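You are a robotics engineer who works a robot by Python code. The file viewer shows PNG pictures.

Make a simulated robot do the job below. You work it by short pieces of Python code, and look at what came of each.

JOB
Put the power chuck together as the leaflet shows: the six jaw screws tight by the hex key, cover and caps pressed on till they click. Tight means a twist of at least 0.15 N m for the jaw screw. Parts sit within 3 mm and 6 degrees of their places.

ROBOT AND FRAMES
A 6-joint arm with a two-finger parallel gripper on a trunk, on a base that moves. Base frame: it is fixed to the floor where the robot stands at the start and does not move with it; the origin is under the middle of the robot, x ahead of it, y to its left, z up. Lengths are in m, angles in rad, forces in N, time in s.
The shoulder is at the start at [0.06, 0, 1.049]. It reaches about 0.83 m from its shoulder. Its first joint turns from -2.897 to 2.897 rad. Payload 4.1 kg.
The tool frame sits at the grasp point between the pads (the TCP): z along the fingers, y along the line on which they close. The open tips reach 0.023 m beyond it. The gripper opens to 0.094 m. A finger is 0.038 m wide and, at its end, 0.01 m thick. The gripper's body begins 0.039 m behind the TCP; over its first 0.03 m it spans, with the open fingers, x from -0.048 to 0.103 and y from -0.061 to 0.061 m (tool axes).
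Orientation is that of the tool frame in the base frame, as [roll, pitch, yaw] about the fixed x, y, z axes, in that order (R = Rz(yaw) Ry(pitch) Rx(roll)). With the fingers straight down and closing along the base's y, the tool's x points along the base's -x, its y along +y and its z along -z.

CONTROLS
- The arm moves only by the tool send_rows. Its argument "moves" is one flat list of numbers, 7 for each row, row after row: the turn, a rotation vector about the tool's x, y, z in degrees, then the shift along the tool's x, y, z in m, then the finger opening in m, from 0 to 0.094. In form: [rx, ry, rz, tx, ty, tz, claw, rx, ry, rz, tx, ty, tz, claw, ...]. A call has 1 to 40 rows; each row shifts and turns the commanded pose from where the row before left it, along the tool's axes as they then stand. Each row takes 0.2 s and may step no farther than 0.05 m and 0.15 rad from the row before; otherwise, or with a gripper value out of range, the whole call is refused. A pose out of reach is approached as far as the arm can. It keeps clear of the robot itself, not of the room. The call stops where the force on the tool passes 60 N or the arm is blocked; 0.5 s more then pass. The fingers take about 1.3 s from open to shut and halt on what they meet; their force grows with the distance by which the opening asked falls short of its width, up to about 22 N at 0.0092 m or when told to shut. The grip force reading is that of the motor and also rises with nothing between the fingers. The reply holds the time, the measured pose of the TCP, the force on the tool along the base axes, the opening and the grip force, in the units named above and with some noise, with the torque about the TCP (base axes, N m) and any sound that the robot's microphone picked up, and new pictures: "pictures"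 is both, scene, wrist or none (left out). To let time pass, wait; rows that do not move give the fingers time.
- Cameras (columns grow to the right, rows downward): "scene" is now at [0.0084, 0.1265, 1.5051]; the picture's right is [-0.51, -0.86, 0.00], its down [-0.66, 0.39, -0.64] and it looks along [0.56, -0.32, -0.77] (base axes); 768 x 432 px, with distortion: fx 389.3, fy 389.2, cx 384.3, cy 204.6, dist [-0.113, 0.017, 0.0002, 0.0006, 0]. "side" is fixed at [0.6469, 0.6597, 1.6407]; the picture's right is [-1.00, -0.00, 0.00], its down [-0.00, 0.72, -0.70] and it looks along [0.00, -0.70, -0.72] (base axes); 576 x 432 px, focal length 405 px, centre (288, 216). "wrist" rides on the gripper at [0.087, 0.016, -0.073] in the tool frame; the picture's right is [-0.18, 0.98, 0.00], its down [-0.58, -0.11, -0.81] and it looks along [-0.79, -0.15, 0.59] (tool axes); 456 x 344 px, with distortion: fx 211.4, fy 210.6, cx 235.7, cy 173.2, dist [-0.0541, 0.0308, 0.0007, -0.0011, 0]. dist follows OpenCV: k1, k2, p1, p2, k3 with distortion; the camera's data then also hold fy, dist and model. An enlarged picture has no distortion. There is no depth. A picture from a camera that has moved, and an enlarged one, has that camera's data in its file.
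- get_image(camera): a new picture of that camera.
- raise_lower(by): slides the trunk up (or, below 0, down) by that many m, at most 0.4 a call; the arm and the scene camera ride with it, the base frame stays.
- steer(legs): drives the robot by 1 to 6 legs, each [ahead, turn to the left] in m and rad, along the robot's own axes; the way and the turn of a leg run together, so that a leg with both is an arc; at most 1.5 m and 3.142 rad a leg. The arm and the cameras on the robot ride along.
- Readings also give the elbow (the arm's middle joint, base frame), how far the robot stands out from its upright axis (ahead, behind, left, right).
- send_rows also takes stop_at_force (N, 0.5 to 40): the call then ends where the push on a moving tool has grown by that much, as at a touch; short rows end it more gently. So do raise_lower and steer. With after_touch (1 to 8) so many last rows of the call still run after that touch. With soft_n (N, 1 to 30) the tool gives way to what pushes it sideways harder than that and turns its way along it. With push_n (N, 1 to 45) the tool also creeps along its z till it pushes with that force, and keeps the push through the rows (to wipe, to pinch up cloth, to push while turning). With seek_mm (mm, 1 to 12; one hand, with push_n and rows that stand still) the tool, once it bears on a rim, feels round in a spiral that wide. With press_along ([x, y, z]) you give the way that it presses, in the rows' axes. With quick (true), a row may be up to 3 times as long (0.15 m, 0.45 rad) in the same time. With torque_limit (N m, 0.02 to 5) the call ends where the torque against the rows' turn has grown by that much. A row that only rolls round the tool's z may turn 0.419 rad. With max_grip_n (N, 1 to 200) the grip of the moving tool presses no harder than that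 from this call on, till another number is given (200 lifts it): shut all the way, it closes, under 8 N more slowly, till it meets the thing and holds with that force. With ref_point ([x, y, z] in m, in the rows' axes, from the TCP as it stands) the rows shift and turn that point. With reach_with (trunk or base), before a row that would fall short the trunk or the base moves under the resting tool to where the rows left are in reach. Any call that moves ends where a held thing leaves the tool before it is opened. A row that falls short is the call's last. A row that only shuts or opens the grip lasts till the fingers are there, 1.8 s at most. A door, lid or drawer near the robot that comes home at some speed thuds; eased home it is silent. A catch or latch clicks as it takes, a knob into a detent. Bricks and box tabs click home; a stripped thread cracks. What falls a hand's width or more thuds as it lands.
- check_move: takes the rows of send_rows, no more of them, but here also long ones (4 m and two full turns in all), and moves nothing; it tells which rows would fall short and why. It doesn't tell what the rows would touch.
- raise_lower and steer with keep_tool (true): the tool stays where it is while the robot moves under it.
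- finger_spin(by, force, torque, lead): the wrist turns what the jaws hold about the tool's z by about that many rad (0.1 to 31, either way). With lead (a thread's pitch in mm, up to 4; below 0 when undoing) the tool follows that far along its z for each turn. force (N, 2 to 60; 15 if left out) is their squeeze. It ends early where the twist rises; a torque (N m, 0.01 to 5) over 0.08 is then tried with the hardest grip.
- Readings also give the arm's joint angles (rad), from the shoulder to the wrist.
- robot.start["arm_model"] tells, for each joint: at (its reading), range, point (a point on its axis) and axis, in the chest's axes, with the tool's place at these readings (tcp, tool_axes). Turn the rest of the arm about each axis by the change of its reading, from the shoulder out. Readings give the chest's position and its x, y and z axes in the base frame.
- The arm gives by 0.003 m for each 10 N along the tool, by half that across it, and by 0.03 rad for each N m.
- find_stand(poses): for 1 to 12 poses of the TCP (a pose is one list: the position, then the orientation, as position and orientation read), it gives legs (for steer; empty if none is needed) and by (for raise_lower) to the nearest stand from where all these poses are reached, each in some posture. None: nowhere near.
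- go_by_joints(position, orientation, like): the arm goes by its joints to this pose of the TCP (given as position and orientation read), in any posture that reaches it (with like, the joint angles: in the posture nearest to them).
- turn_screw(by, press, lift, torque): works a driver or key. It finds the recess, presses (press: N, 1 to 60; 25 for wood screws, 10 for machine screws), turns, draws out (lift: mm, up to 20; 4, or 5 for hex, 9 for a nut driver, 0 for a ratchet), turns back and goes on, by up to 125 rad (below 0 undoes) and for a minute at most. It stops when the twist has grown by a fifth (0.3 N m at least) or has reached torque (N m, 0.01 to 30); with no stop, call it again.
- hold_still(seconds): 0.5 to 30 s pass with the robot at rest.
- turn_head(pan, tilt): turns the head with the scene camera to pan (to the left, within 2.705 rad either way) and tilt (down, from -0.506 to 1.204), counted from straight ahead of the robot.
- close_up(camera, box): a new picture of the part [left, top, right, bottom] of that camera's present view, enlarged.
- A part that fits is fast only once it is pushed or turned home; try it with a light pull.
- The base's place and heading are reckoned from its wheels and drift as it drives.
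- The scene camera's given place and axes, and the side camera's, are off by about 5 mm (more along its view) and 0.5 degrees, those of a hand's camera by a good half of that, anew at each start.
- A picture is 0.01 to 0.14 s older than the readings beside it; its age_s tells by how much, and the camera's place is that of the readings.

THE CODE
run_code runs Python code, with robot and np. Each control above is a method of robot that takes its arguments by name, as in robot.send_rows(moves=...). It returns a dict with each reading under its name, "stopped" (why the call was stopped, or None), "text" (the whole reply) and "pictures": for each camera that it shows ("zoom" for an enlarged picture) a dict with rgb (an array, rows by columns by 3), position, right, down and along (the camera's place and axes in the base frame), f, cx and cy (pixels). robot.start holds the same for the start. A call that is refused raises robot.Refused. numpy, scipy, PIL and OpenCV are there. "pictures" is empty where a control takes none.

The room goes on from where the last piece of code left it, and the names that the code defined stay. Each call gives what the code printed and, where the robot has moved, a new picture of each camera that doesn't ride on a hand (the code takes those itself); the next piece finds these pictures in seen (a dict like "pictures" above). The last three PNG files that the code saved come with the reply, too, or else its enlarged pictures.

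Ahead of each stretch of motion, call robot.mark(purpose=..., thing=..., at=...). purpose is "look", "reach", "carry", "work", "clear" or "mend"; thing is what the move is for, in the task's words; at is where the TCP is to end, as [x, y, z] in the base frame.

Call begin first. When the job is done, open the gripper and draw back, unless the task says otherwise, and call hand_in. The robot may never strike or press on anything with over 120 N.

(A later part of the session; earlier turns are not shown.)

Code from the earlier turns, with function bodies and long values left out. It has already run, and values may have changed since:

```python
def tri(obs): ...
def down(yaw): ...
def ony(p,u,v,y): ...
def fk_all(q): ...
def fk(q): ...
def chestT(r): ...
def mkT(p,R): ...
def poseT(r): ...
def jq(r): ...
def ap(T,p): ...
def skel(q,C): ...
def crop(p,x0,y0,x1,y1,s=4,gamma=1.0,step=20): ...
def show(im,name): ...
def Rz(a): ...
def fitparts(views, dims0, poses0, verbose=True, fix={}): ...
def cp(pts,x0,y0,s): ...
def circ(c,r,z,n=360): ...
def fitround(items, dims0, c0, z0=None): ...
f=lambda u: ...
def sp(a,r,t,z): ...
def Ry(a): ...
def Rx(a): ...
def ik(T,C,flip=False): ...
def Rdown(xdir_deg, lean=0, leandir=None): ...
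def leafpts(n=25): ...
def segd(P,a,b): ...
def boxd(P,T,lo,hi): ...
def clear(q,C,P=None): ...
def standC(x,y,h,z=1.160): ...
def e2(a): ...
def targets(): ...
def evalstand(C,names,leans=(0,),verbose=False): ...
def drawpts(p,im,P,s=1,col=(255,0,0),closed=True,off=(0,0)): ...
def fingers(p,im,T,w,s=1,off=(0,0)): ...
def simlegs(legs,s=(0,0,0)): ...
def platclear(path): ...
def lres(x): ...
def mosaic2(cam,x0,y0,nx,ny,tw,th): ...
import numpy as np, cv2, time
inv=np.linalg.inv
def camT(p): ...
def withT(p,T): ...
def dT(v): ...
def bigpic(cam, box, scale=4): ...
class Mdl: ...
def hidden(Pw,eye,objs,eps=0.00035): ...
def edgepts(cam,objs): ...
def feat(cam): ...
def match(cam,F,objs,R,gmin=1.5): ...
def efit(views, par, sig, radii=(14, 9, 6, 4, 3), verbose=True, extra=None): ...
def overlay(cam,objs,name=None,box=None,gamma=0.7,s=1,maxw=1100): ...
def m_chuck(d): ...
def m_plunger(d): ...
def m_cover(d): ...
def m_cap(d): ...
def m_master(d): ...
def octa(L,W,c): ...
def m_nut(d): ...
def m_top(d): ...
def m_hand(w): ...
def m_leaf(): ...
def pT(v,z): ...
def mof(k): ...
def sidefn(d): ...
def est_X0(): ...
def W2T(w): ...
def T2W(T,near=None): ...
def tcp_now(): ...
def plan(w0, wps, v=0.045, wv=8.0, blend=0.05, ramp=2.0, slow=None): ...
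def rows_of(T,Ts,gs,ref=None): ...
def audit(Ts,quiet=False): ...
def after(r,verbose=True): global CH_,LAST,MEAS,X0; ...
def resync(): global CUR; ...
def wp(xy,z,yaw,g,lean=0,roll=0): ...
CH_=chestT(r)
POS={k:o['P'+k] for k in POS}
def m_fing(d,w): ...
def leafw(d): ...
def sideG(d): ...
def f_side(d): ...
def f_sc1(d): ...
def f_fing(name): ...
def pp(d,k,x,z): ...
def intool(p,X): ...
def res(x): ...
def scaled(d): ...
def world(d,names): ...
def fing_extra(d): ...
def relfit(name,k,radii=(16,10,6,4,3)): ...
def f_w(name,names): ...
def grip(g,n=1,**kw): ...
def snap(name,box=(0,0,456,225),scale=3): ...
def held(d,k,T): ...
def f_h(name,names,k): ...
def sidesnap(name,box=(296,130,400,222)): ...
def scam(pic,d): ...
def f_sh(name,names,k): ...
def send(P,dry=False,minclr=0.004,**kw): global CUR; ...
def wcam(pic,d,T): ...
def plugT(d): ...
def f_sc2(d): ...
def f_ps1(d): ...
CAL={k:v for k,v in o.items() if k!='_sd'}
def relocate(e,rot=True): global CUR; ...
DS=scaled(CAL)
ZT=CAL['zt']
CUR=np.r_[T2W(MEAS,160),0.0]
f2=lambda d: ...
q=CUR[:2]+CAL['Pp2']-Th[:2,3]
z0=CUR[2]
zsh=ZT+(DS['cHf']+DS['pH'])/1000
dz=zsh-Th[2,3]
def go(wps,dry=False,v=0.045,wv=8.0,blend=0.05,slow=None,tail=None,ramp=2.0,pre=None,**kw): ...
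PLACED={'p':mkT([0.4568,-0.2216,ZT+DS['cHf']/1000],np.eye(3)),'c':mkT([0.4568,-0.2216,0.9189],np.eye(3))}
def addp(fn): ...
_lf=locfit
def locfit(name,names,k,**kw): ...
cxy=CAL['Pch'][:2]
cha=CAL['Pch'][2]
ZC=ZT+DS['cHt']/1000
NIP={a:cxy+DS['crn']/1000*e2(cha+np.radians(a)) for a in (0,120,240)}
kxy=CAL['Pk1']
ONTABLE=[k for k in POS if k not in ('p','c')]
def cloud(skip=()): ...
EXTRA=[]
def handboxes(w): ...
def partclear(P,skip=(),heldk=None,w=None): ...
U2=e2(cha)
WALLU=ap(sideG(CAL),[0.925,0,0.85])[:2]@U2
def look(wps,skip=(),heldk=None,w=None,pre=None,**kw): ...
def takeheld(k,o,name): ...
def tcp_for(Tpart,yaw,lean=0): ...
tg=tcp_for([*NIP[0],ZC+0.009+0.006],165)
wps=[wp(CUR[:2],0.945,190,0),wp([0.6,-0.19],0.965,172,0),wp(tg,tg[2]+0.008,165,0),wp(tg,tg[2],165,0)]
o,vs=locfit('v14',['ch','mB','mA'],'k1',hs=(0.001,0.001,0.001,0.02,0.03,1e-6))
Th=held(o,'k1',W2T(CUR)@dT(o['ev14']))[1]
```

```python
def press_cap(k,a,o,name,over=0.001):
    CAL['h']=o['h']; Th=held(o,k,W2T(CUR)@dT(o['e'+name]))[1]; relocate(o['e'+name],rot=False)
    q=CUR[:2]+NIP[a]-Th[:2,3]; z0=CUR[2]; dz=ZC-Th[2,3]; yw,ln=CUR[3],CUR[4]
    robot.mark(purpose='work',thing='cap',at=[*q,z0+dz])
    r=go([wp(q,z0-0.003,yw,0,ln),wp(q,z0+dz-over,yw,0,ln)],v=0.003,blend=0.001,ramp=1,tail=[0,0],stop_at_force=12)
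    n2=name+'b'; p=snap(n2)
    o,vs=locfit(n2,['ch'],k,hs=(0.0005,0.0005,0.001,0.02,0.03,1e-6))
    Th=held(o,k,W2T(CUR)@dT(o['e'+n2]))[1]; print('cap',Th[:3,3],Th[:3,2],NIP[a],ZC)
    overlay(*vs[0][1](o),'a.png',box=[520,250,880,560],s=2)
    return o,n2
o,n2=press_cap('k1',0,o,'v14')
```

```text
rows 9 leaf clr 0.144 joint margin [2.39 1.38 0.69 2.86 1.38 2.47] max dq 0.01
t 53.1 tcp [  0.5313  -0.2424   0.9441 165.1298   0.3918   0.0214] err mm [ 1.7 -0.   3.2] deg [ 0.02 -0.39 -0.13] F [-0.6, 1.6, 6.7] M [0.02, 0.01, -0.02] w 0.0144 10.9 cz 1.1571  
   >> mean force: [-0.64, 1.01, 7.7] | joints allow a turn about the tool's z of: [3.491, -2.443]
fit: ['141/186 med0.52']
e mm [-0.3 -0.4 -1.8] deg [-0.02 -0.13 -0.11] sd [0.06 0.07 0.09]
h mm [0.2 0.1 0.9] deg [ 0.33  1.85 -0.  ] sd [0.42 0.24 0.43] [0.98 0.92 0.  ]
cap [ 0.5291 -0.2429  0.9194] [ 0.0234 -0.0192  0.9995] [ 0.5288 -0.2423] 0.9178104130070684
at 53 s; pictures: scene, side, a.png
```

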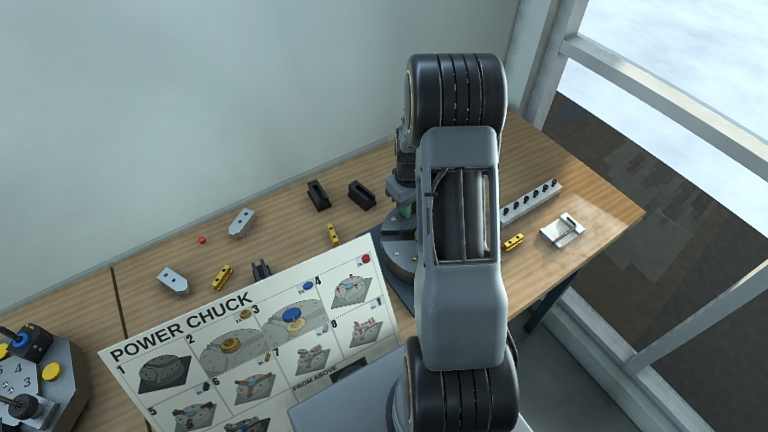

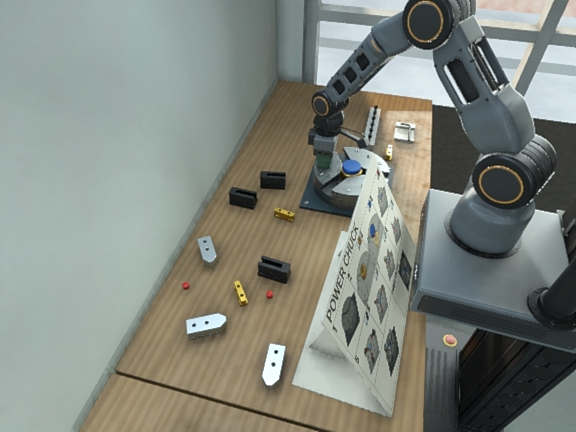

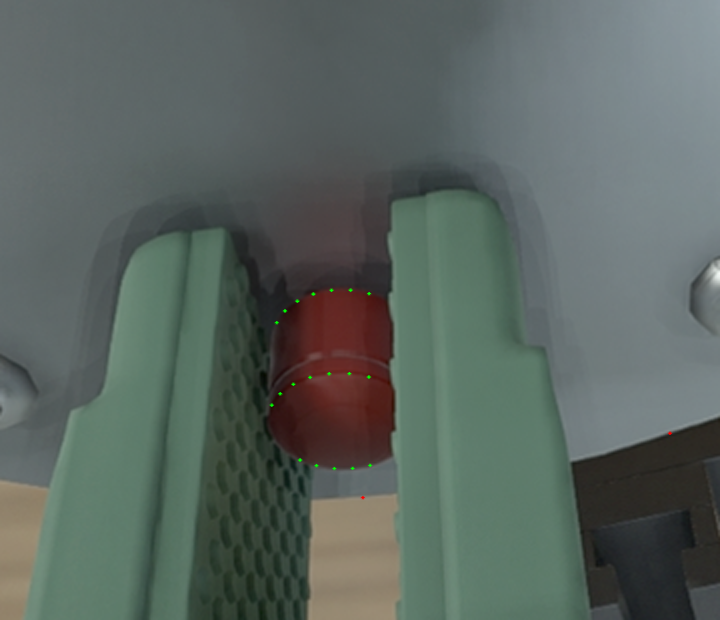

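```python
r=go([wp(CUR[:2],CUR[2]-0.003,CUR[3],0)],v=0.001,ramp=0.5,tail=[0,0],max_grip_n=20)
n2='v14c'; p=snap(n2)
o,vs=locfit(n2,['ch'],'k1',hs=(0.0005,0.0005,0.001,0.02,0.03,1e-6),es=(0.003,0.004),radii=(24,14,9,6,4,3))
Th=held(o,'k1',W2T(CUR)@dT(o['e'+n2]))[1]; print('cap',Th[:3,3],Th[:3,2],NIP[0],ZC)
overlay(*vs[0][1](o),'a.png',box=[520,250,880,560],s=2);
```

```text
t 54.4 tcp [  0.5312  -0.2423   0.9432 165.2199  -0.027   -0.0331] err mm [1.5 0.1 5.3] deg [-0.03  0.03 -0.22] F [1.4, 2.9, 12.8] M [0.0, 0.18, -0.06] w 0.0142 21.6 cz 1.158  
   >> mean force: [1.04, 3.03, 11.99] | joints allow a turn about the tool's z of: [3.491, -2.443]
fit: ['155/184 med0.62']
e mm [-0.5 -0.3 -3.9] deg [-0.06  0.   -0.17] sd [0.05 0.06 0.09]
h mm [0.2 0.1 0.9] deg [ 0.2   1.82 -0.  ] sd [0.42 0.28 0.43] [1.02 0.93 0.  ]
cap [ 0.5292 -0.2429  0.9185] [ 0.026  -0.0183  0.9995] [ 0.5288 -0.2423] 0.9178104130070684
at 54 s; pictures: scene, side, a.png
```

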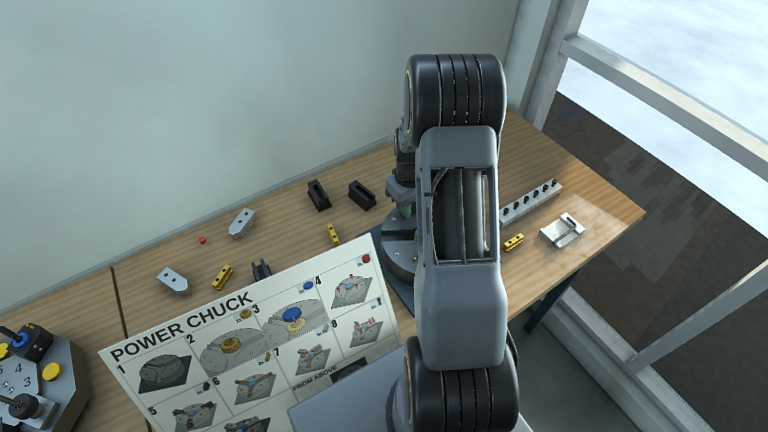

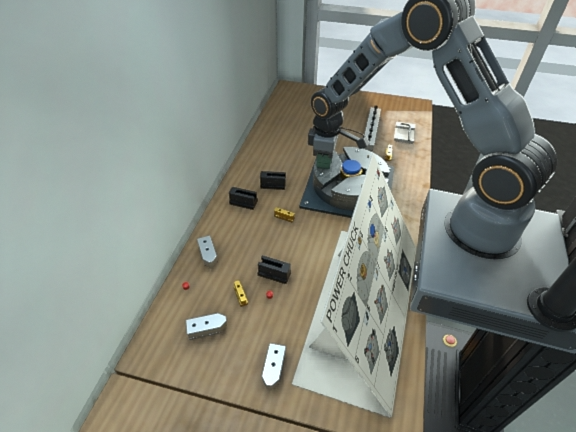

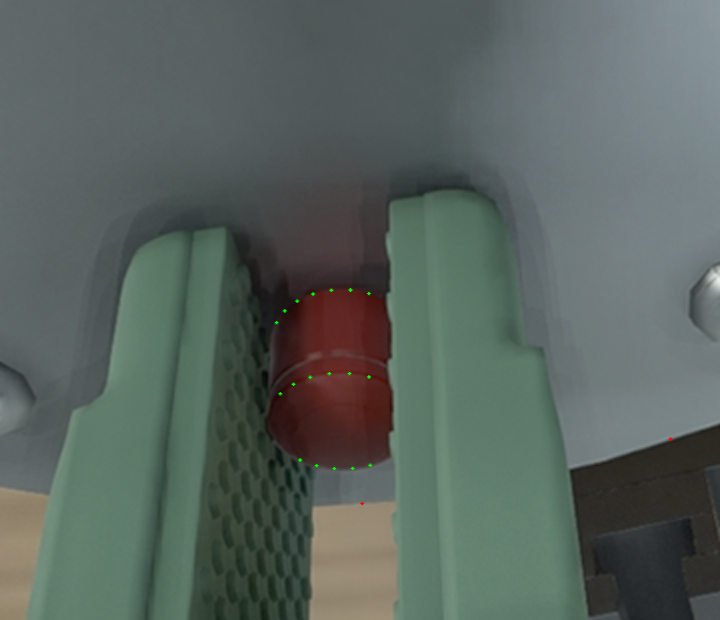

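```python
# true pose minus the arm's give
relocate([o['ev14c'][0],o['ev14c'][1],-0.0003,0,0,0],rot=False)
ztop=ZC+0.0125+0.023
P1=plan(np.r_[CUR[:6],0.021],[wp(NIP[0],ztop+0.004,165,0.021)],v=0.012,ramp=1)
P=np.vstack([np.r_[CUR[:2],CUR[2]+0.003,CUR[3:6],0.021],P1[P1[:,2]>CUR[2]+0.004],np.r_[P1[-1,:6],0.0]])
robot.mark(purpose='work',thing='cap 1',at=[*NIP[0],ztop])
r=send(P)
p=snap('v15'); sidesnap('v15'); PLACED['k1']=mkT([*NIP[0],ZC+0.0007],np.eye(3))
o,vs=locfit('v15',['ch'],None,more=dict(qk1=[0.0003,0.0003,0.002,0.02,0.02,1e-6])) if CAL.setdefault('qk1',np.zeros(6)) is not None else None
print(o['qk1']); overlay(*vs[0][1](o),'a.png',box=[520,200,880,560],s=2);overlay(*vs[1][1](o),'b.png',box=[80,120,330,320],s=2.5);
```

```text
t 56.4 tcp [  0.5293  -0.2415   0.9577 165.1589   0.0064  -0.0334] err mm [0.5 0.8 0.4] deg [-0.03 -0.01 -0.16] F [0.4, -0.9, 0.9] M [0.01, -0.02, 0.0] w 0.0001 16.5 cz 1.1569  
   >> joints allow a turn about the tool's z of: [3.491, -2.443] | heard: snap
fit: ['137/172 med0.59', '407/430 med0.34']
e mm [1.3 0.2 1.5] deg [-0.02 -0.04 -0.17] sd [0.07 0.07 0.09]
[ 0.     -0.      0.0006 -0.0007 -0.0001  0.    ]
at 56 s; pictures: scene, side, a.png, b.png
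```

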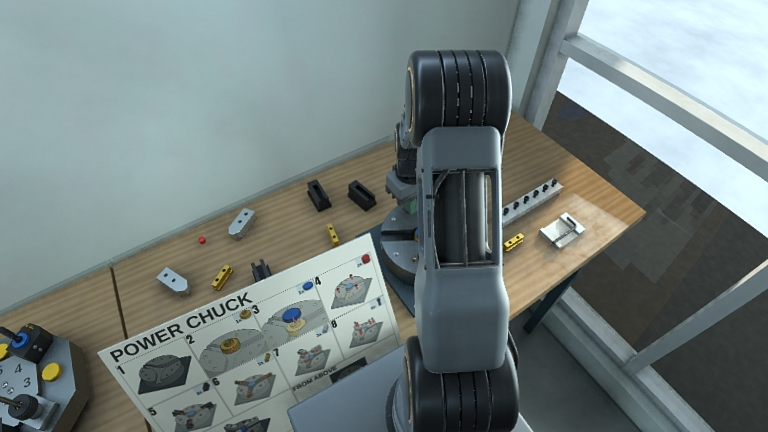

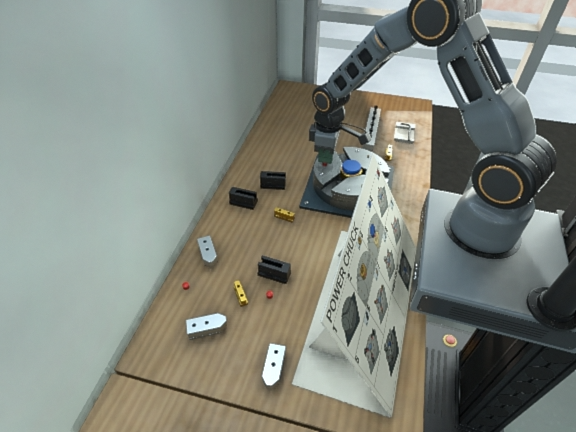

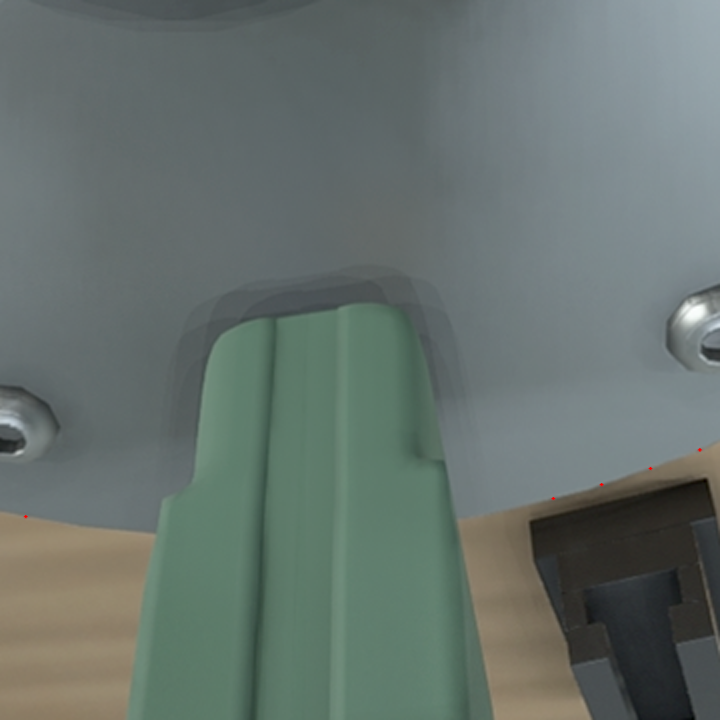

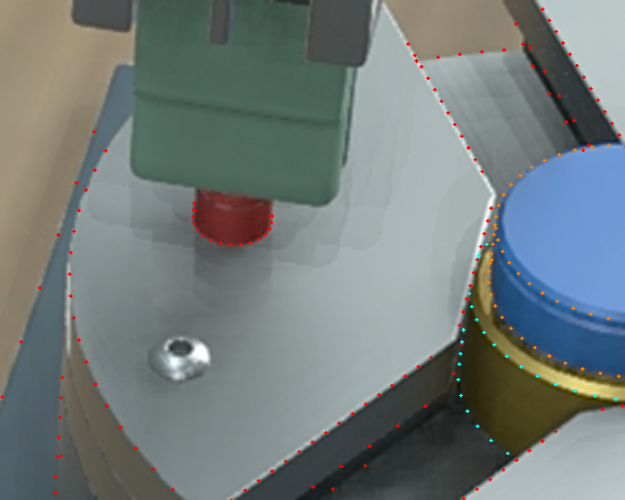

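```python
relocate(o['ev15'],rot=False)
r=go([wp(NIP[0],CUR[2]-0.0065,165,0)],v=0.002,ramp=0.5,tail=[0,0])
p=snap('v16'); sidesnap('v16')
o,vs=locfit('v16',['ch'],None,more=dict(qk1=[0.0003,0.0003,0.002,0.02,0.02,1e-6]),es=(0.003,0.004),radii=(24,14,9,6,4,3))
print(o['qk1'],(W2T(CUR)@dT(o['ev16']))[:3,3]); overlay(*vs[1][1](o),'b.png',box=[80,120,330,320],s=2.5);
```

```text
t 57.7 tcp [  0.5296  -0.2415   0.9576 165.1204  -0.0667   0.0473] err mm [0.7 0.8 8.3] deg [ 0.05  0.07 -0.12] F [-4.2, 1.6, 14.5] M [0.05, 0.13, 0.01] w 0.0001 16.6 cz 1.1578  
   >> mean force: [-4.66, 1.75, 15.16] | joints allow a turn about the tool's z of: [3.491, -2.443]
fit: ['141/170 med0.45', '406/430 med0.33']
e mm [ 1.   0.2 -6.5] deg [ 0.03  0.03 -0.17] sd [0.07 0.07 0.09]
[ 0.     -0.      0.0006 -0.0006  0.0001 -0.    ] [ 0.5279 -0.2418  0.9558]
at 58 s; pictures: scene, side, b.png
```

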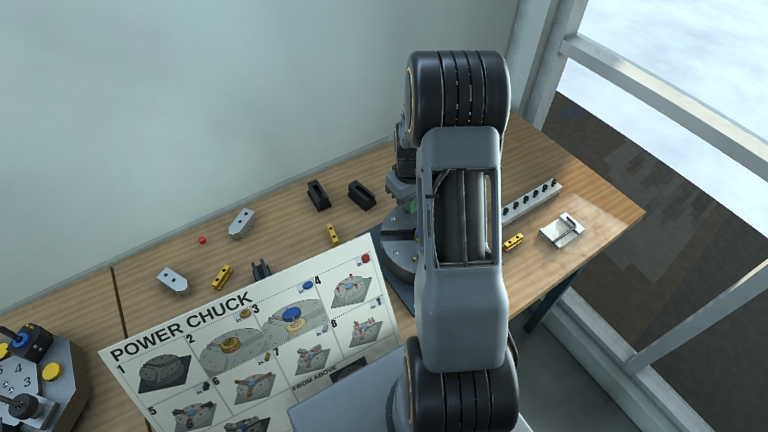

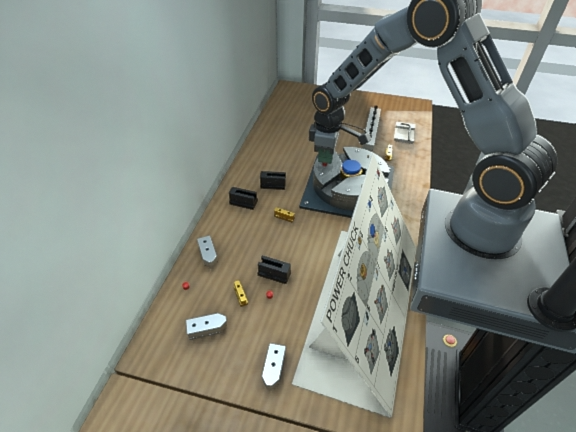

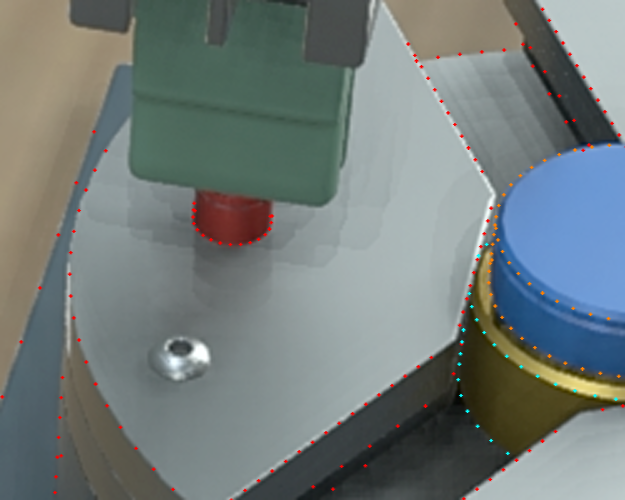

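```python
PLACED['k1']=mkT([*NIP[0],ZC+0.0013],np.eye(3)); CAL['qk1']=np.zeros(6)
TIP=0.024
kxy=CAL['Pk2']
for yw in (165,190,230,255):
    print(yw); wps=[wp(CUR[:2],0.985,165,0.005),wp([0.66,-0.05],0.985,(165+yw)/2,0.028),wp(kxy,0.96,yw,0.028),wp(kxy,ZT+TIP+0.003,yw,0.028)]
    P=plan(CUR,wps,blend=[0.02,0.08,0.04]); audit([W2T(x) for x in P]); print(partclear(P[2:],skip=('k2',)))
```

```text
165
rows 14 leaf clr 0.061 joint margin [2.38 1.16 0.66 2.86 1.31 2.46] max dq 0.10
((0.0133, 'mC', 5, 11), 0.194)
190
rows 14 leaf clr 0.060 joint margin [2.38 1.16 0.66 2.86 1.31 2.46] max dq 0.10
((0.0102, 'mC', 5, 11), 0.179)
230
rows 14 leaf clr 0.061 joint margin [2.38 1.16 0.66 2.86 1.31 2.27] max dq 0.10
((0.0164, 'mC', 5, 11), 0.165)
255
rows 16 leaf clr 0.061 joint margin [2.38 1.16 0.66 2.86 1.31 1.83] max dq 0.10
((0.0193, 'nB', 5, 13), 0.161)
at 58 s; pictures: none, as the robot has not moved
```

```python
robot.mark(purpose='reach',thing='cap 2',at=[*kxy,ZT+TIP+0.003])
wps=[wp(CUR[:2],0.985,165,0.005),wp([0.66,-0.05],0.985,165,0.028),wp(kxy,0.96,165,0.028),wp(kxy,ZT+TIP+0.003,165,0.028)]
r=go(wps,blend=[0.02,0.08,0.04],slow=(0.01,0.012))
p=snap('v17'); o,vs=locfit('v17',['k2','nB','mC','tA','tC','k3'],None)
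overlay(*vs[0][1](o),'a.png',maxw=800);
print(ap(inv(W2T(CUR)@dT(o['ev17'])),[*kxy,ZT]))
```

```text
rows 16 leaf clr 0.061 joint margin [2.38 1.16 0.66 2.86 1.31 2.46] max dq 0.10
t 61.3 tcp [  0.6817   0.1438   0.8783 165.0232  -0.0788  -0.0675] err mm [-1.   1.5  2.9] deg [-0.07  0.08 -0.02] F [-0.8, 0.9, 1.1] M [0.0, 0.0, 0.0] w 0.0281 0.1 cz 1.1573  
   >> joints allow a turn about the tool's z of: [2.618, -3.316]
fit: ['151/170 med0.45']
e mm [ 0.8  0.3 -0.8] deg [0.03 0.06 0.05] sd [0.08 0.09 0.09]
[-0.0008 -0.0002  0.0278]
at 61 s; pictures: scene, side, a.png
```

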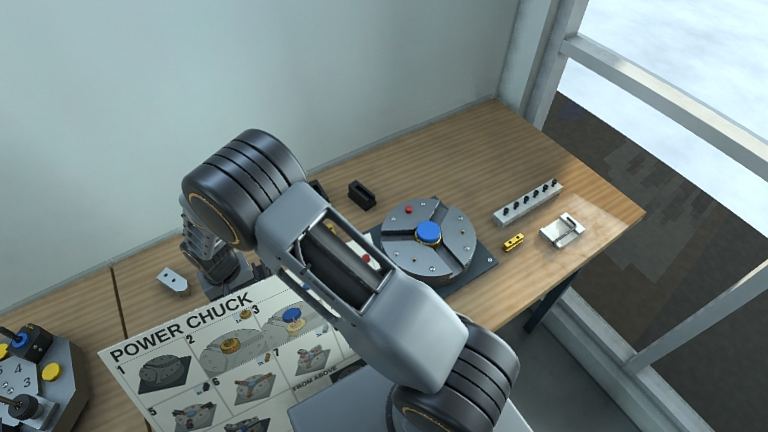

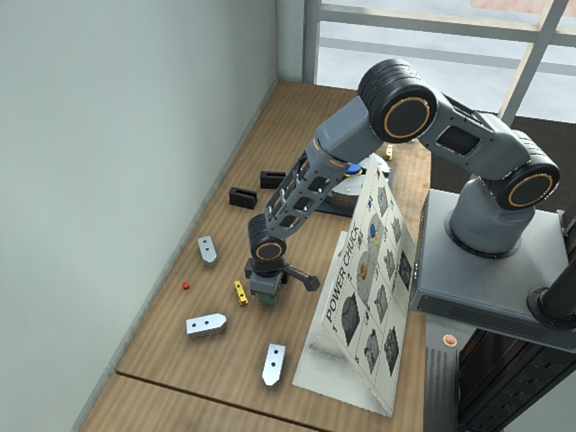

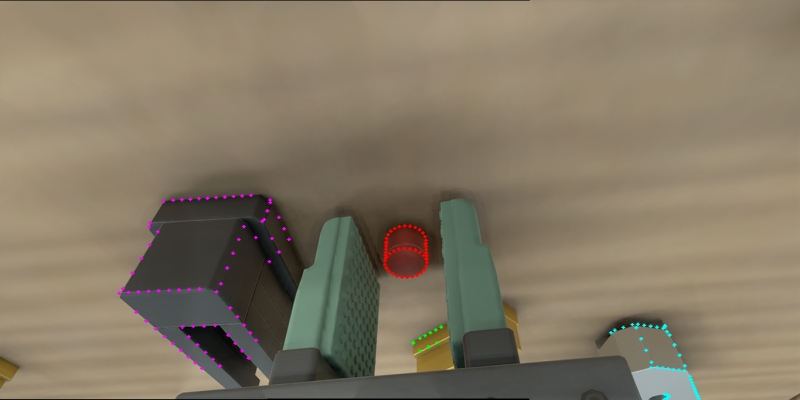

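```python
takeheld('k2',o,'v17')
tg=tcp_for([*NIP[120],ZC+0.015],170)
wps=[wp(CUR[:2],0.955,165,0),wp([0.63,-0.09],0.975,168,0),wp([0.52,-0.16],0.975,170,0),wp(tg,tg[2]+0.012,170,0),wp(tg,tg[2],170,0)]
P=look(wps,heldk='k2',w=0.015,pre=0,v=0.035,blend=[0.03,0.08,0.05,0.01])
robot.mark(purpose='carry',thing='cap 2',at=[tg[0],tg[1],tg[2]-0.014])
r=go(wps,pre=0,v=0.035,blend=[0.03,0.08,0.05,0.01],max_grip_n=14,minclr=0.015)
p=snap('v18'); sidesnap('v18')
o,vs=locfit('v18',['ch','nA','mB'],'k2',hs=(0.001,0.001,0.001,0.01,0.01,1e-6))
Th=held(o,'k2',W2T(CUR)@dT(o['ev18']))[1]; print(Th[:3,3],Th[:3,2],NIP[120])
overlay(*vs[0][1](o),'a.png',maxw=1000);
```

```text
in hand [-0.0008 -0.0002  0.0278]
rows 17 leaf clr 0.045 joint margin [2.39 1.19 0.19 2.86 1.35 2.38] max dq 0.10
parts ((0.0083, 'ch', 6, 16), 0.205)
rows 18 leaf clr 0.045 joint margin [2.39 1.17 0.19 2.86 1.35 2.38] max dq 0.10
t 66.2 tcp [  0.4383  -0.1484   0.9617 170.2433   0.056   -0.0959] err mm [ 1.8 -1.3  1. ] deg [-0.1  -0.06 -0.24] F [-0.2, 0.5, 0.0] M [0.02, -0.01, 0.0] w 0.0143 12.0 cz 1.1573  
   >> joints allow a turn about the tool's z of: [3.665, -2.269]
fit: ['373/402 med0.37', '372/402 med0.30']
e mm [ 0.2 -1.   0.6] deg [-0.13 -0.13 -0.13] sd [0.06 0.07 0.1 ]
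h mm [ 0.2  0.  -0. ] deg [ 0.1   0.01 -0.  ] sd [0.54 0.38 0.63] [0.55 0.53 0.  ]
[ 0.4372 -0.1483  0.9321] [-0.0034 -0.0038  1.    ] [ 0.4373 -0.1475]
at 66 s; pictures: scene, side, a.png
```

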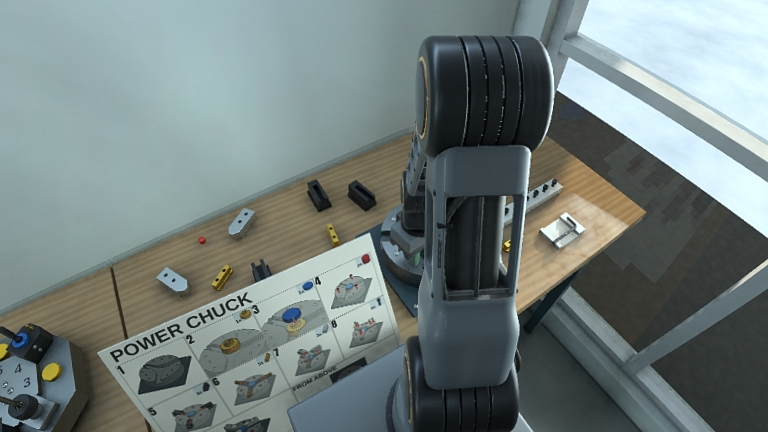

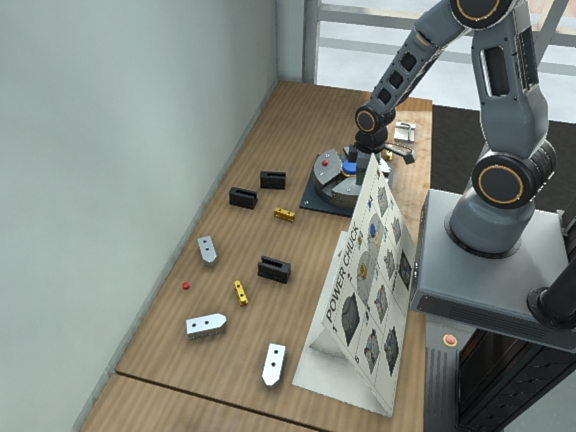

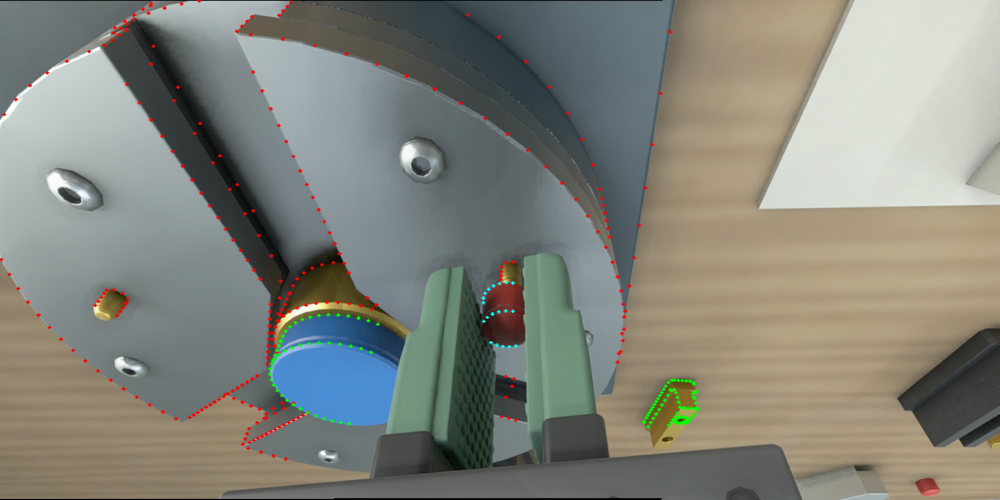

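```python
o,n2=press_cap('k2',120,o,'v18',over=0.0015)
```

```text
rows 9 leaf clr 0.054 joint margin [2.39 1.63 0.19 2.86 1.62 2.38] max dq 0.01
t 68.2 tcp [  0.4395  -0.1463   0.9483 170.2089   0.1227   0.014 ] err mm [3.2 0.9 4.1] deg [ 0.01 -0.12 -0.21] F [-2.6, -1.6, 9.0] M [-0.04, 0.02, 0.01] w 0.0143 11.9 cz 1.1569  
   >> mean force: [-2.28, -1.76, 8.04] | joints allow a turn about the tool's z of: [3.665, -2.269]
fit: ['266/313 med0.42']
e mm [-1.   0.4 -2. ] deg [ 0.04 -0.16 -0.11] sd [0.07 0.07 0.11]
h mm [ 0.1 -0.2  0.6] deg [0.19 0.37 0.  ] sd [0.38 0.3  0.45] [1.01 1.06 0.  ]
cap [ 0.4383 -0.1476  0.9189] [ 0.0031 -0.0019  1.    ] [ 0.4373 -0.1475] 0.9178104130070684
at 68 s; pictures: scene, side, a.png
```

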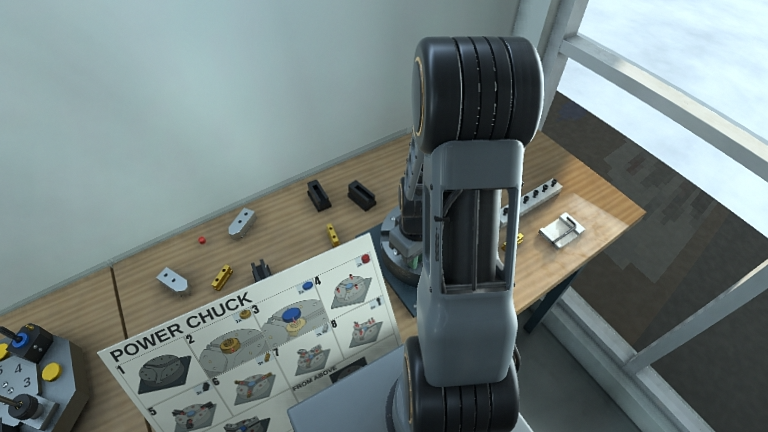

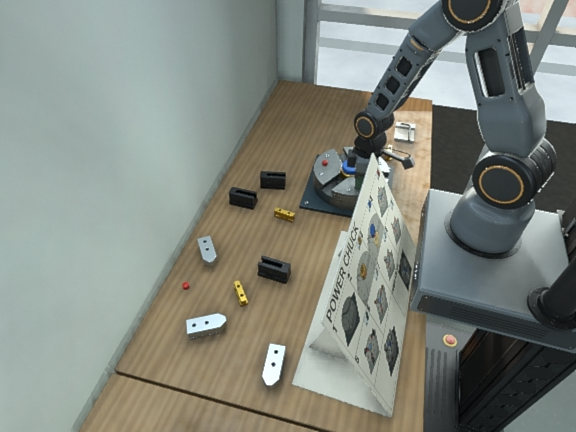

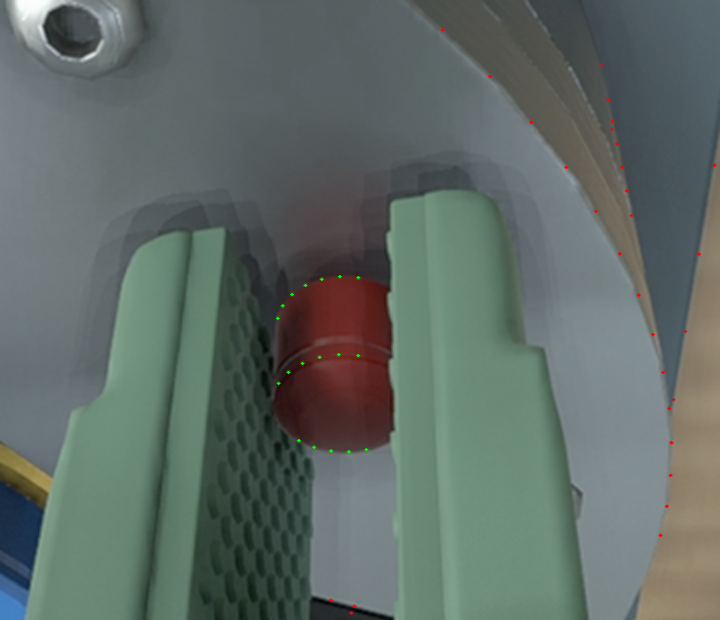

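```python
r=go([wp(CUR[:2]+[-0.0004,-0.0002],CUR[2]-0.003,CUR[3],0)],v=0.001,ramp=0.5,tail=[0,0],max_grip_n=200)
n2='v18c'; p=snap(n2)
o,vs=locfit(n2,['ch'],'k2',hs=(0.0005,0.0005,0.001,0.01,0.01,1e-6),es=(0.003,0.004),radii=(24,14,9,6,4,3))
Th=held(o,'k2',W2T(CUR)@dT(o['e'+n2]))[1]; print('cap',Th[:3,3],Th[:3,2],NIP[120],ZC,(W2T(CUR)@dT(o['e'+n2]))[:3,3])
```

```text
t 69.5 tcp [  0.439   -0.1475   0.9454 170.2196   0.369    0.2393] err mm [ 3.1 -0.1  4.3] deg [ 0.24 -0.37 -0.22] F [-2.2, -3.1, 13.9] M [-0.06, 0.04, 0.02] w 0.0143 22.1 cz 1.1569  
   >> mean force: [-2.01, -2.46, 13.61] | joints allow a turn about the tool's z of: [3.665, -2.269] | heard: snap
fit: ['263/312 med0.43']
e mm [-0.9  0.4 -3.6] deg [ 0.26 -0.32 -0.13] sd [0.08 0.07 0.11]
h mm [ 0.2 -0.3  0.9] deg [ 0.16  0.04 -0.  ] sd [0.37 0.29 0.44] [0.56 0.53 0.  ]
cap [ 0.438  -0.148   0.9179] [-0.0047  0.0024  1.    ] [ 0.4373 -0.1475] 0.9178104130070684 [ 0.4369 -0.1472  0.9448]
at 70 s; pictures: scene, side, 448_zoom.png, 449_zoom.png, 450_zoom.png
```

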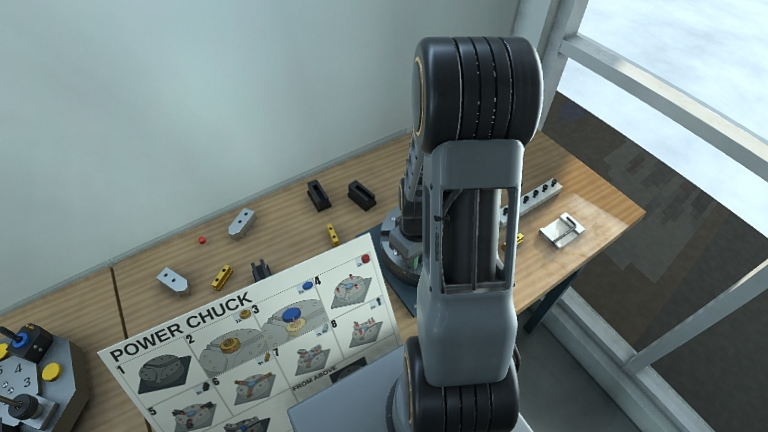

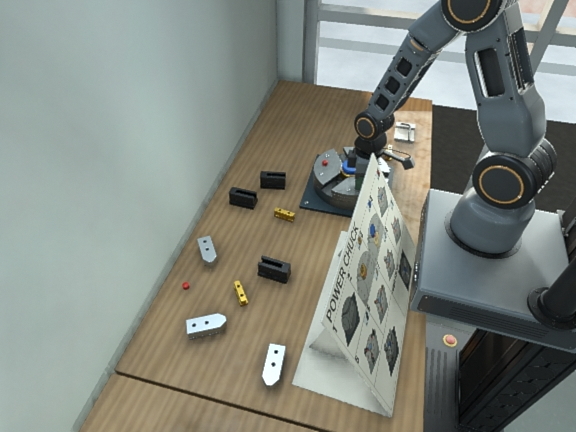

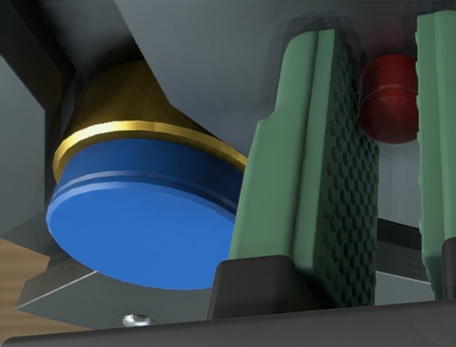

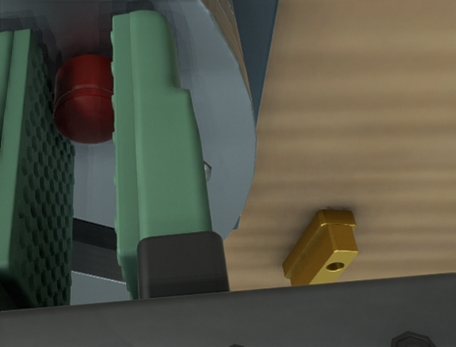

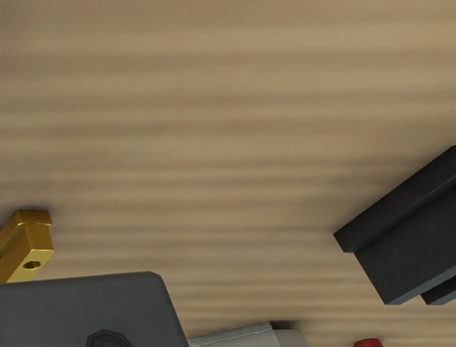

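```python
PLACED['k2']=mkT([*NIP[120],ZC+0.001],np.eye(3))
kxy=CAL['Pk3']
def capgrasp(xy,z0,yaw,L,lift=0.0025):
    # the finger's lower corner just beside the cap's axis
    R=Rdown(yaw,L); c=R@np.array([0.019*np.sign(L),0,TIP]); xh=np.array([*e2(np.radians(yaw)),0])
    return np.array([*xy,z0+lift])+0.003*np.sign(L)*xh-c
for L in (15,20,25,30):
    for yw in (160,170,180,190,200):
        t=capgrasp(kxy,ZT,yw,L); w=np.array(wp(t,t[2],yw,0.028,L)); q=ik(W2T(w),CH_)
        if q is None: continue
        print(L,yw,'q3 %.2f'%q[2],'leaf %.3f'%clear(q,CH_),partclear(w[None],skip=('k3',)))
print(CH_[:3,3])
show(np.zeros((8,8,3),np.uint8),'a.png')
```

```text
15 160 q3 0.70 leaf 0.006 ((0.0327, 'tA', 1, 0), 0.022)
15 170 q3 0.73 leaf 0.010 ((0.033, 'tC', 0, 0), 0.02)
15 180 q3 0.74 leaf 0.011 ((0.0333, 'tC', 0, 0), 0.011)
15 190 q3 0.74 leaf 0.011 ((0.0347, 'nB', 1, 0), 0.004)
15 200 q3 0.72 leaf 0.009 ((0.0344, 'nB', 1, 0), -0.002)
20 160 q3 0.87 leaf 0.027 ((0.0243, 'tA', 1, 0), 0.029)
20 170 q3 0.90 leaf 0.031 ((0.026, 'nB', 1, 0), 0.027)
20 180 q3 0.91 leaf 0.032 ((0.0253, 'nB', 1, 0), 0.018)
20 190 q3 0.91 leaf 0.032 ((0.0251, 'nB', 1, 0), 0.01)
20 200 q3 0.89 leaf 0.029 ((0.0252, 'nB', 1, 0), 0.004)
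25 160 q3 0.99 leaf 0.042 ((0.0174, 'tA', 1, 0), 0.036)
25 170 q3 1.02 leaf 0.045 ((0.0161, 'nB', 1, 0), 0.034)
25 180 q3 1.04 leaf 0.047 ((0.0155, 'nB', 1, 0), 0.025)
25 190 q3 1.04 leaf 0.046 ((0.0155, 'nB', 1, 0), 0.016)
25 200 q3 1.02 leaf 0.043 ((0.0156, 'nB', 1, 0), 0.01)
30 160 q3 1.09 leaf 0.052 ((0.0139, 'tA', 1, 0), 0.041)
30 170 q3 1.13 leaf 0.056 ((0.0059, 'nB', 1, 0), 0.04)
30 180 q3 1.15 leaf 0.057 ((0.0056, 'nB', 1, 0), 0.032)
30 190 q3 1.14 leaf 0.056 ((0.0057, 'nB', 1, 0), 0.023)
30 200 q3 1.12 leaf 0.053 ((0.0065, 'nB', 1, 0), 0.016)
[0.162  0.0934 1.1569]
at 70 s; pictures: a.png
```

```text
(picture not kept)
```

```python
relocate([o['ev18c'][0]/2,o['ev18c'][1]/2,0.0005,0,0,0],rot=False)
t=capgrasp(kxy,ZT,170,20,0.0022)+0.002*np.array([*e2(np.radians(170)),0])
robot.mark(purpose='clear',thing='cap 2',at=[*CUR[:2],0.98])
r=send(np.array([np.r_[CUR[:2],CUR[2]+0.003,CUR[3:6],0.024]]))
wps=[wp(CUR[:2],0.985,170,0.028),wp([0.55,-0.16],0.985,170,0.028,3),wp([0.74,-0.04],0.975,170,0.028,14),wp(t,0.95,170,0.028,20),wp(t,t[2]+0.012,170,0.028,20)]
P=look(wps,skip=('k2','k3'),blend=[0.02,0.06,0.08,0.04])
robot.mark(purpose='reach',thing='cap 3',at=list(t))
r=go(wps,blend=[0.02,0.06,0.08,0.04],minclr=0.02)
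p=snap('v19'); o,vs=locfit('v19',['k3','nB','tA','tC'],None,more=dict(Pk3=[0.0005]*2))
overlay(*vs[0][1](o),'a.png',maxw=800);
print(ap(inv(W2T(CUR)@dT(o['ev19'])),[*o['Pk3'],ZT]),o['Pk3'],kxy)
```

```text
t 70.3 tcp [  0.4393  -0.1463   0.9457 170.2442  -0.0679  -0.0123] err mm [3. 1. 2.] deg [-0.01  0.07 -0.24] F [0.6, 0.7, 0.8] M [0.0, 0.02, 0.01] w 0.0239 0.0 cz 1.1567  
   >> joints allow a turn about the tool's z of: [3.665, -2.269]
rows 16 leaf clr 0.041 joint margin [2.39 0.81 0.19 2.71 1.34 2.38] max dq 0.19
parts ((0.0125, 'ch', 4, 0), 0.029)
rows 16 leaf clr 0.041 joint margin [2.39 0.81 0.19 2.71 1.34 2.38] max dq 0.19
t 74.1 tcp [  0.8828   0.1177   0.8944 170.0404  20.2726   0.1057] err mm [1.8 3.7 2.8] deg [ 0.09 -0.27 -0.04] F [-0.8, 0.5, 0.6] M [0.02, -0.01, -0.02] w 0.028 0.1 cz 1.1568  
   >> joints allow a turn about the tool's z of: [2.618, -3.316]
fit: ['140/152 med0.53']
e mm [-1.7  2.1  0.5] deg [ 0.05 -0.04  0.16] sd [0.2  0.26 0.29]
[ 0.021  -0.0024  0.0385] [0.8762 0.1146] [0.8764 0.1148]
at 74 s; pictures: scene, side, a.png
```

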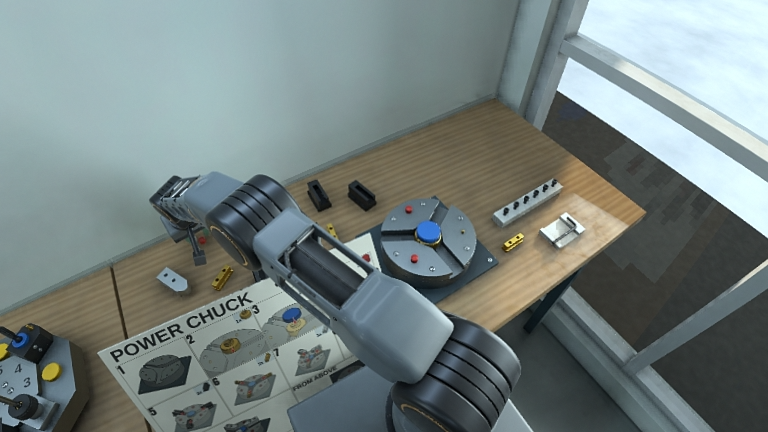

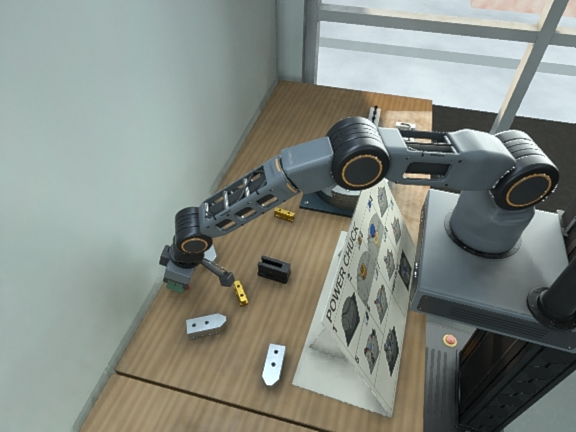

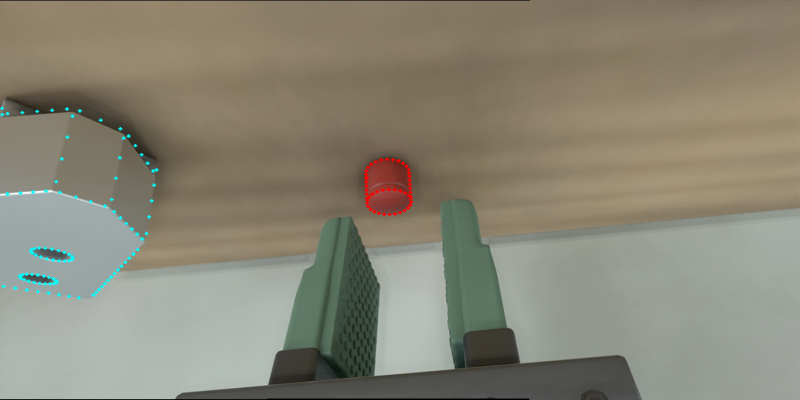

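```python
relocate(o['ev19'],rot=False); CAL['Pk3']=o['Pk3']; kxy=o['Pk3']
t=capgrasp(kxy,ZT,170,20,0.0022)+0.002*np.array([*e2(np.radians(170)),0])
r=go([wp(t,t[2],170,0.026,20)],v=0.008,ramp=1)
p=snap('v20'); o,vs=locfit('v20',['k3','nB','tA','tC'],None)
takeheld('k3',o,'v20')
tg=tcp_for([*NIP[240],ZC+0.015],165,20)
wps=[wp(CUR[:2],0.95,170,0,20),wp([0.66,-0.13],0.985,168,0,20),wp(tg,tg[2]+0.022,165,0,20),wp(tg,tg[2],165,0,20)]
P=look(wps,heldk='k3',w=0.015,pre=0,v=0.035,blend=[0.03,0.1,0.018])
robot.mark(purpose='carry',thing='cap 3',at=[tg[0],tg[1],tg[2]-0.014])
r=go(wps,pre=0,v=0.035,blend=[0.03,0.1,0.018],max_grip_n=14,minclr=0.02)
p=snap('v21'); sidesnap('v21')
o,vs=locfit('v21',['ch','nC'],'k3',hs=(0.001,0.001,0.001,0.01,0.01,1e-6),radii=(20,14,9,6,4,3))
Th=held(o,'k3',W2T(CUR)@dT(o['ev21']))[1]; print(Th[:3,3],Th[:3,2],NIP[240])
overlay(*vs[0][1](o),'a.png',maxw=1000);
```

```text
t 75.3 tcp [  0.8814   0.114    0.8808 170.4305  20.1725   0.0327] err mm [0.6 0.2 1.2] deg [-0.12 -0.17 -0.4 ] F [1.1, 0.1, -0.3] M [-0.01, -0.03, -0.02] w 0.026 0.1 cz 1.1577  
   >> joints allow a turn about the tool's z of: [2.618, -3.316]
fit: ['134/158 med0.51']
e mm [ 0.4 -0.8 -0.1] deg [-0.01  0.09 -0.13] sd [0.12 0.09 0.15]
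in hand [0.0146 0.0009 0.0279]
rows 22 leaf clr 0.040 joint margin [1.98 0.81 0.34 1.99 1.36 1.25] max dq 0.17
parts ((0.0046, 'ch', 6, 21), 0.029)
rows 23 leaf clr 0.035 joint margin [1.98 0.79 0.34 1.99 1.36 1.25] max dq 0.17
t 80.9 tcp [  0.4057  -0.276    0.9626 165.0616  20.2132  -0.0163] err mm [ 0.9  0.1 -1.5] deg [-0.04 -0.21 -0.06] F [0.4, 0.0, 0.2] M [0.0, 0.01, -0.02] w 0.0143 12.2 cz 1.1577  
   >> joints allow a turn about the tool's z of: [4.712, -1.222]
fit: ['326/379 med0.81', '587/615 med0.30']
e mm [ 1.3 -0.3  2.2] deg [-0.05 -0.17  0.04] sd [0.1  0.08 0.11]
h mm [-0.7 -0.8  0.4] deg [ 0.06 -0.09  0.  ] sd [0.7  0.36 0.46] [0.53 0.52 0.  ]
[ 0.3998 -0.2752  0.9307] [-0.0065 -0.0014  1.    ] [ 0.4009 -0.2742]
at 81 s; pictures: scene, side, a.png
```

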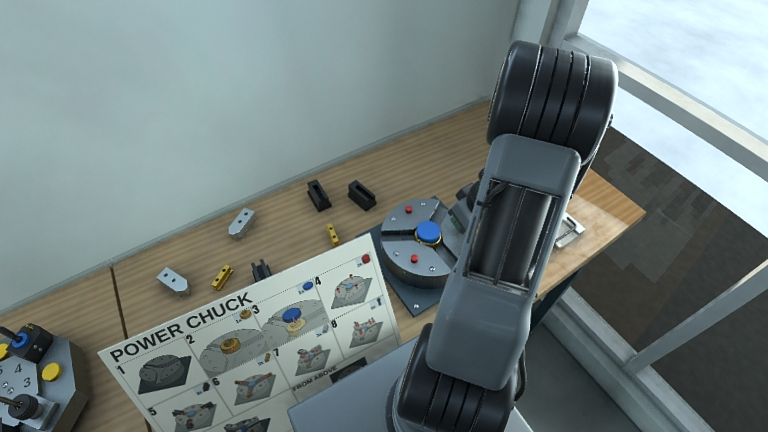

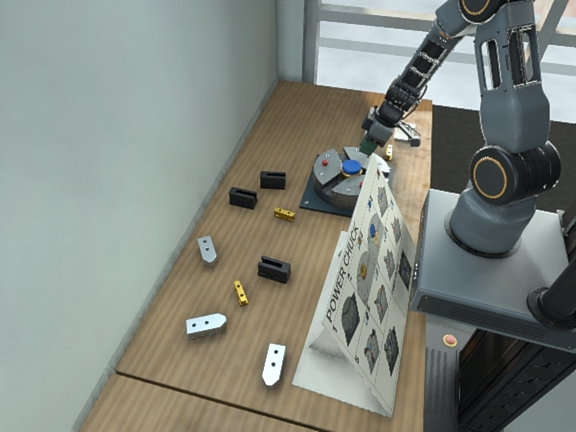

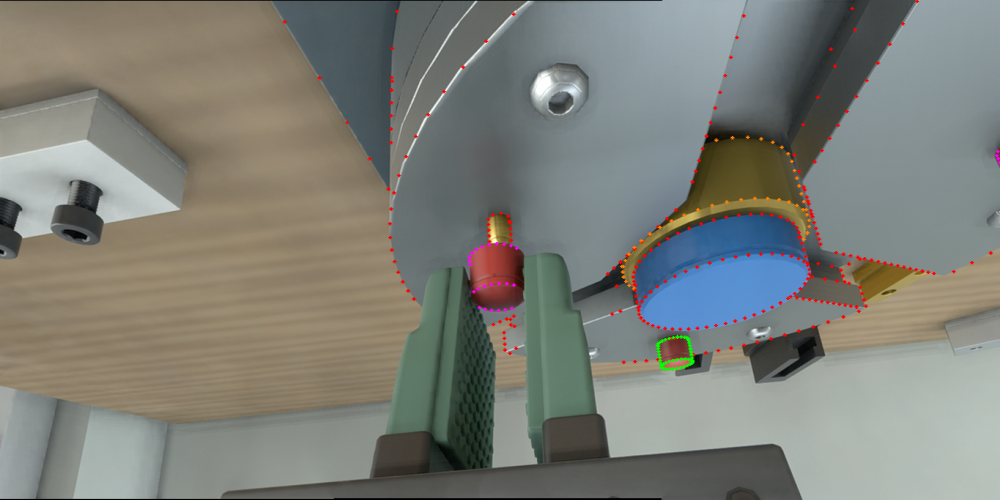

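```python
k,a,name='k3',240,'v21'
CAL['h']=o['h']; relocate(o['e'+name],rot=False)
q=CUR[:2]+NIP[a]-Th[:2,3]; z0=CUR[2]; dz=ZC-Th[2,3]
robot.mark(purpose='work',thing='cap 3',at=[*q,z0+dz])
r=go([wp(q,z0-0.0015,165,0,20),wp(q,z0+dz-0.0035,165,0,20)],v=0.0025,blend=0.001,ramp=1,tail=[0,0],stop_at_force=18,max_grip_n=200)
n2=name+'b'; p=snap(n2)
o,vs=locfit(n2,['ch'],k,hs=(0.0005,0.0005,0.001,0.02,0.03,1e-6),es=(0.003,0.005),radii=(24,14,9,6,4,3))
Th=held(o,k,W2T(CUR)@dT(o['e'+n2]))[1]; print('cap',Th[:3,3],Th[:3,2],NIP[a],ZC)
overlay(*vs[0][1](o),'a.png',box=[520,200,880,510],s=2);
```

```text
rows 10 leaf clr 0.183 joint margin [1.98 1.52 0.36 1.88 1.64 1.13] max dq 0.02
t 83.1 tcp [  0.4056  -0.2764   0.9513 164.9789  20.2053   0.0052] err mm [ 0.1 -1.   6.2] deg [ 0.01 -0.21  0.02] F [-0.3, 1.9, 9.2] M [0.05, 0.06, -0.01] w 0.0139 21.7 cz 1.1578  
   >> mean force: [-0.47, 1.89, 9.11] | joints allow a turn about the tool's z of: [4.887, -1.047] | heard: snap
fit: ['292/364 med0.83']
e mm [-1.2 -0.1 -4.7] deg [-0.05 -0.07  0.07] sd [0.09 0.08 0.11]
h mm [-0.7 -0.8  0.6] deg [ 0.08 -0.36  0.  ] sd [0.42 0.28 0.29] [0.93 0.96 0.  ]
cap [ 0.4004 -0.274   0.9193] [-0.0096 -0.0018  1.    ] [ 0.4009 -0.2742] 0.9178104130070684
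at 83 s; pictures: scene, side, a.png
```

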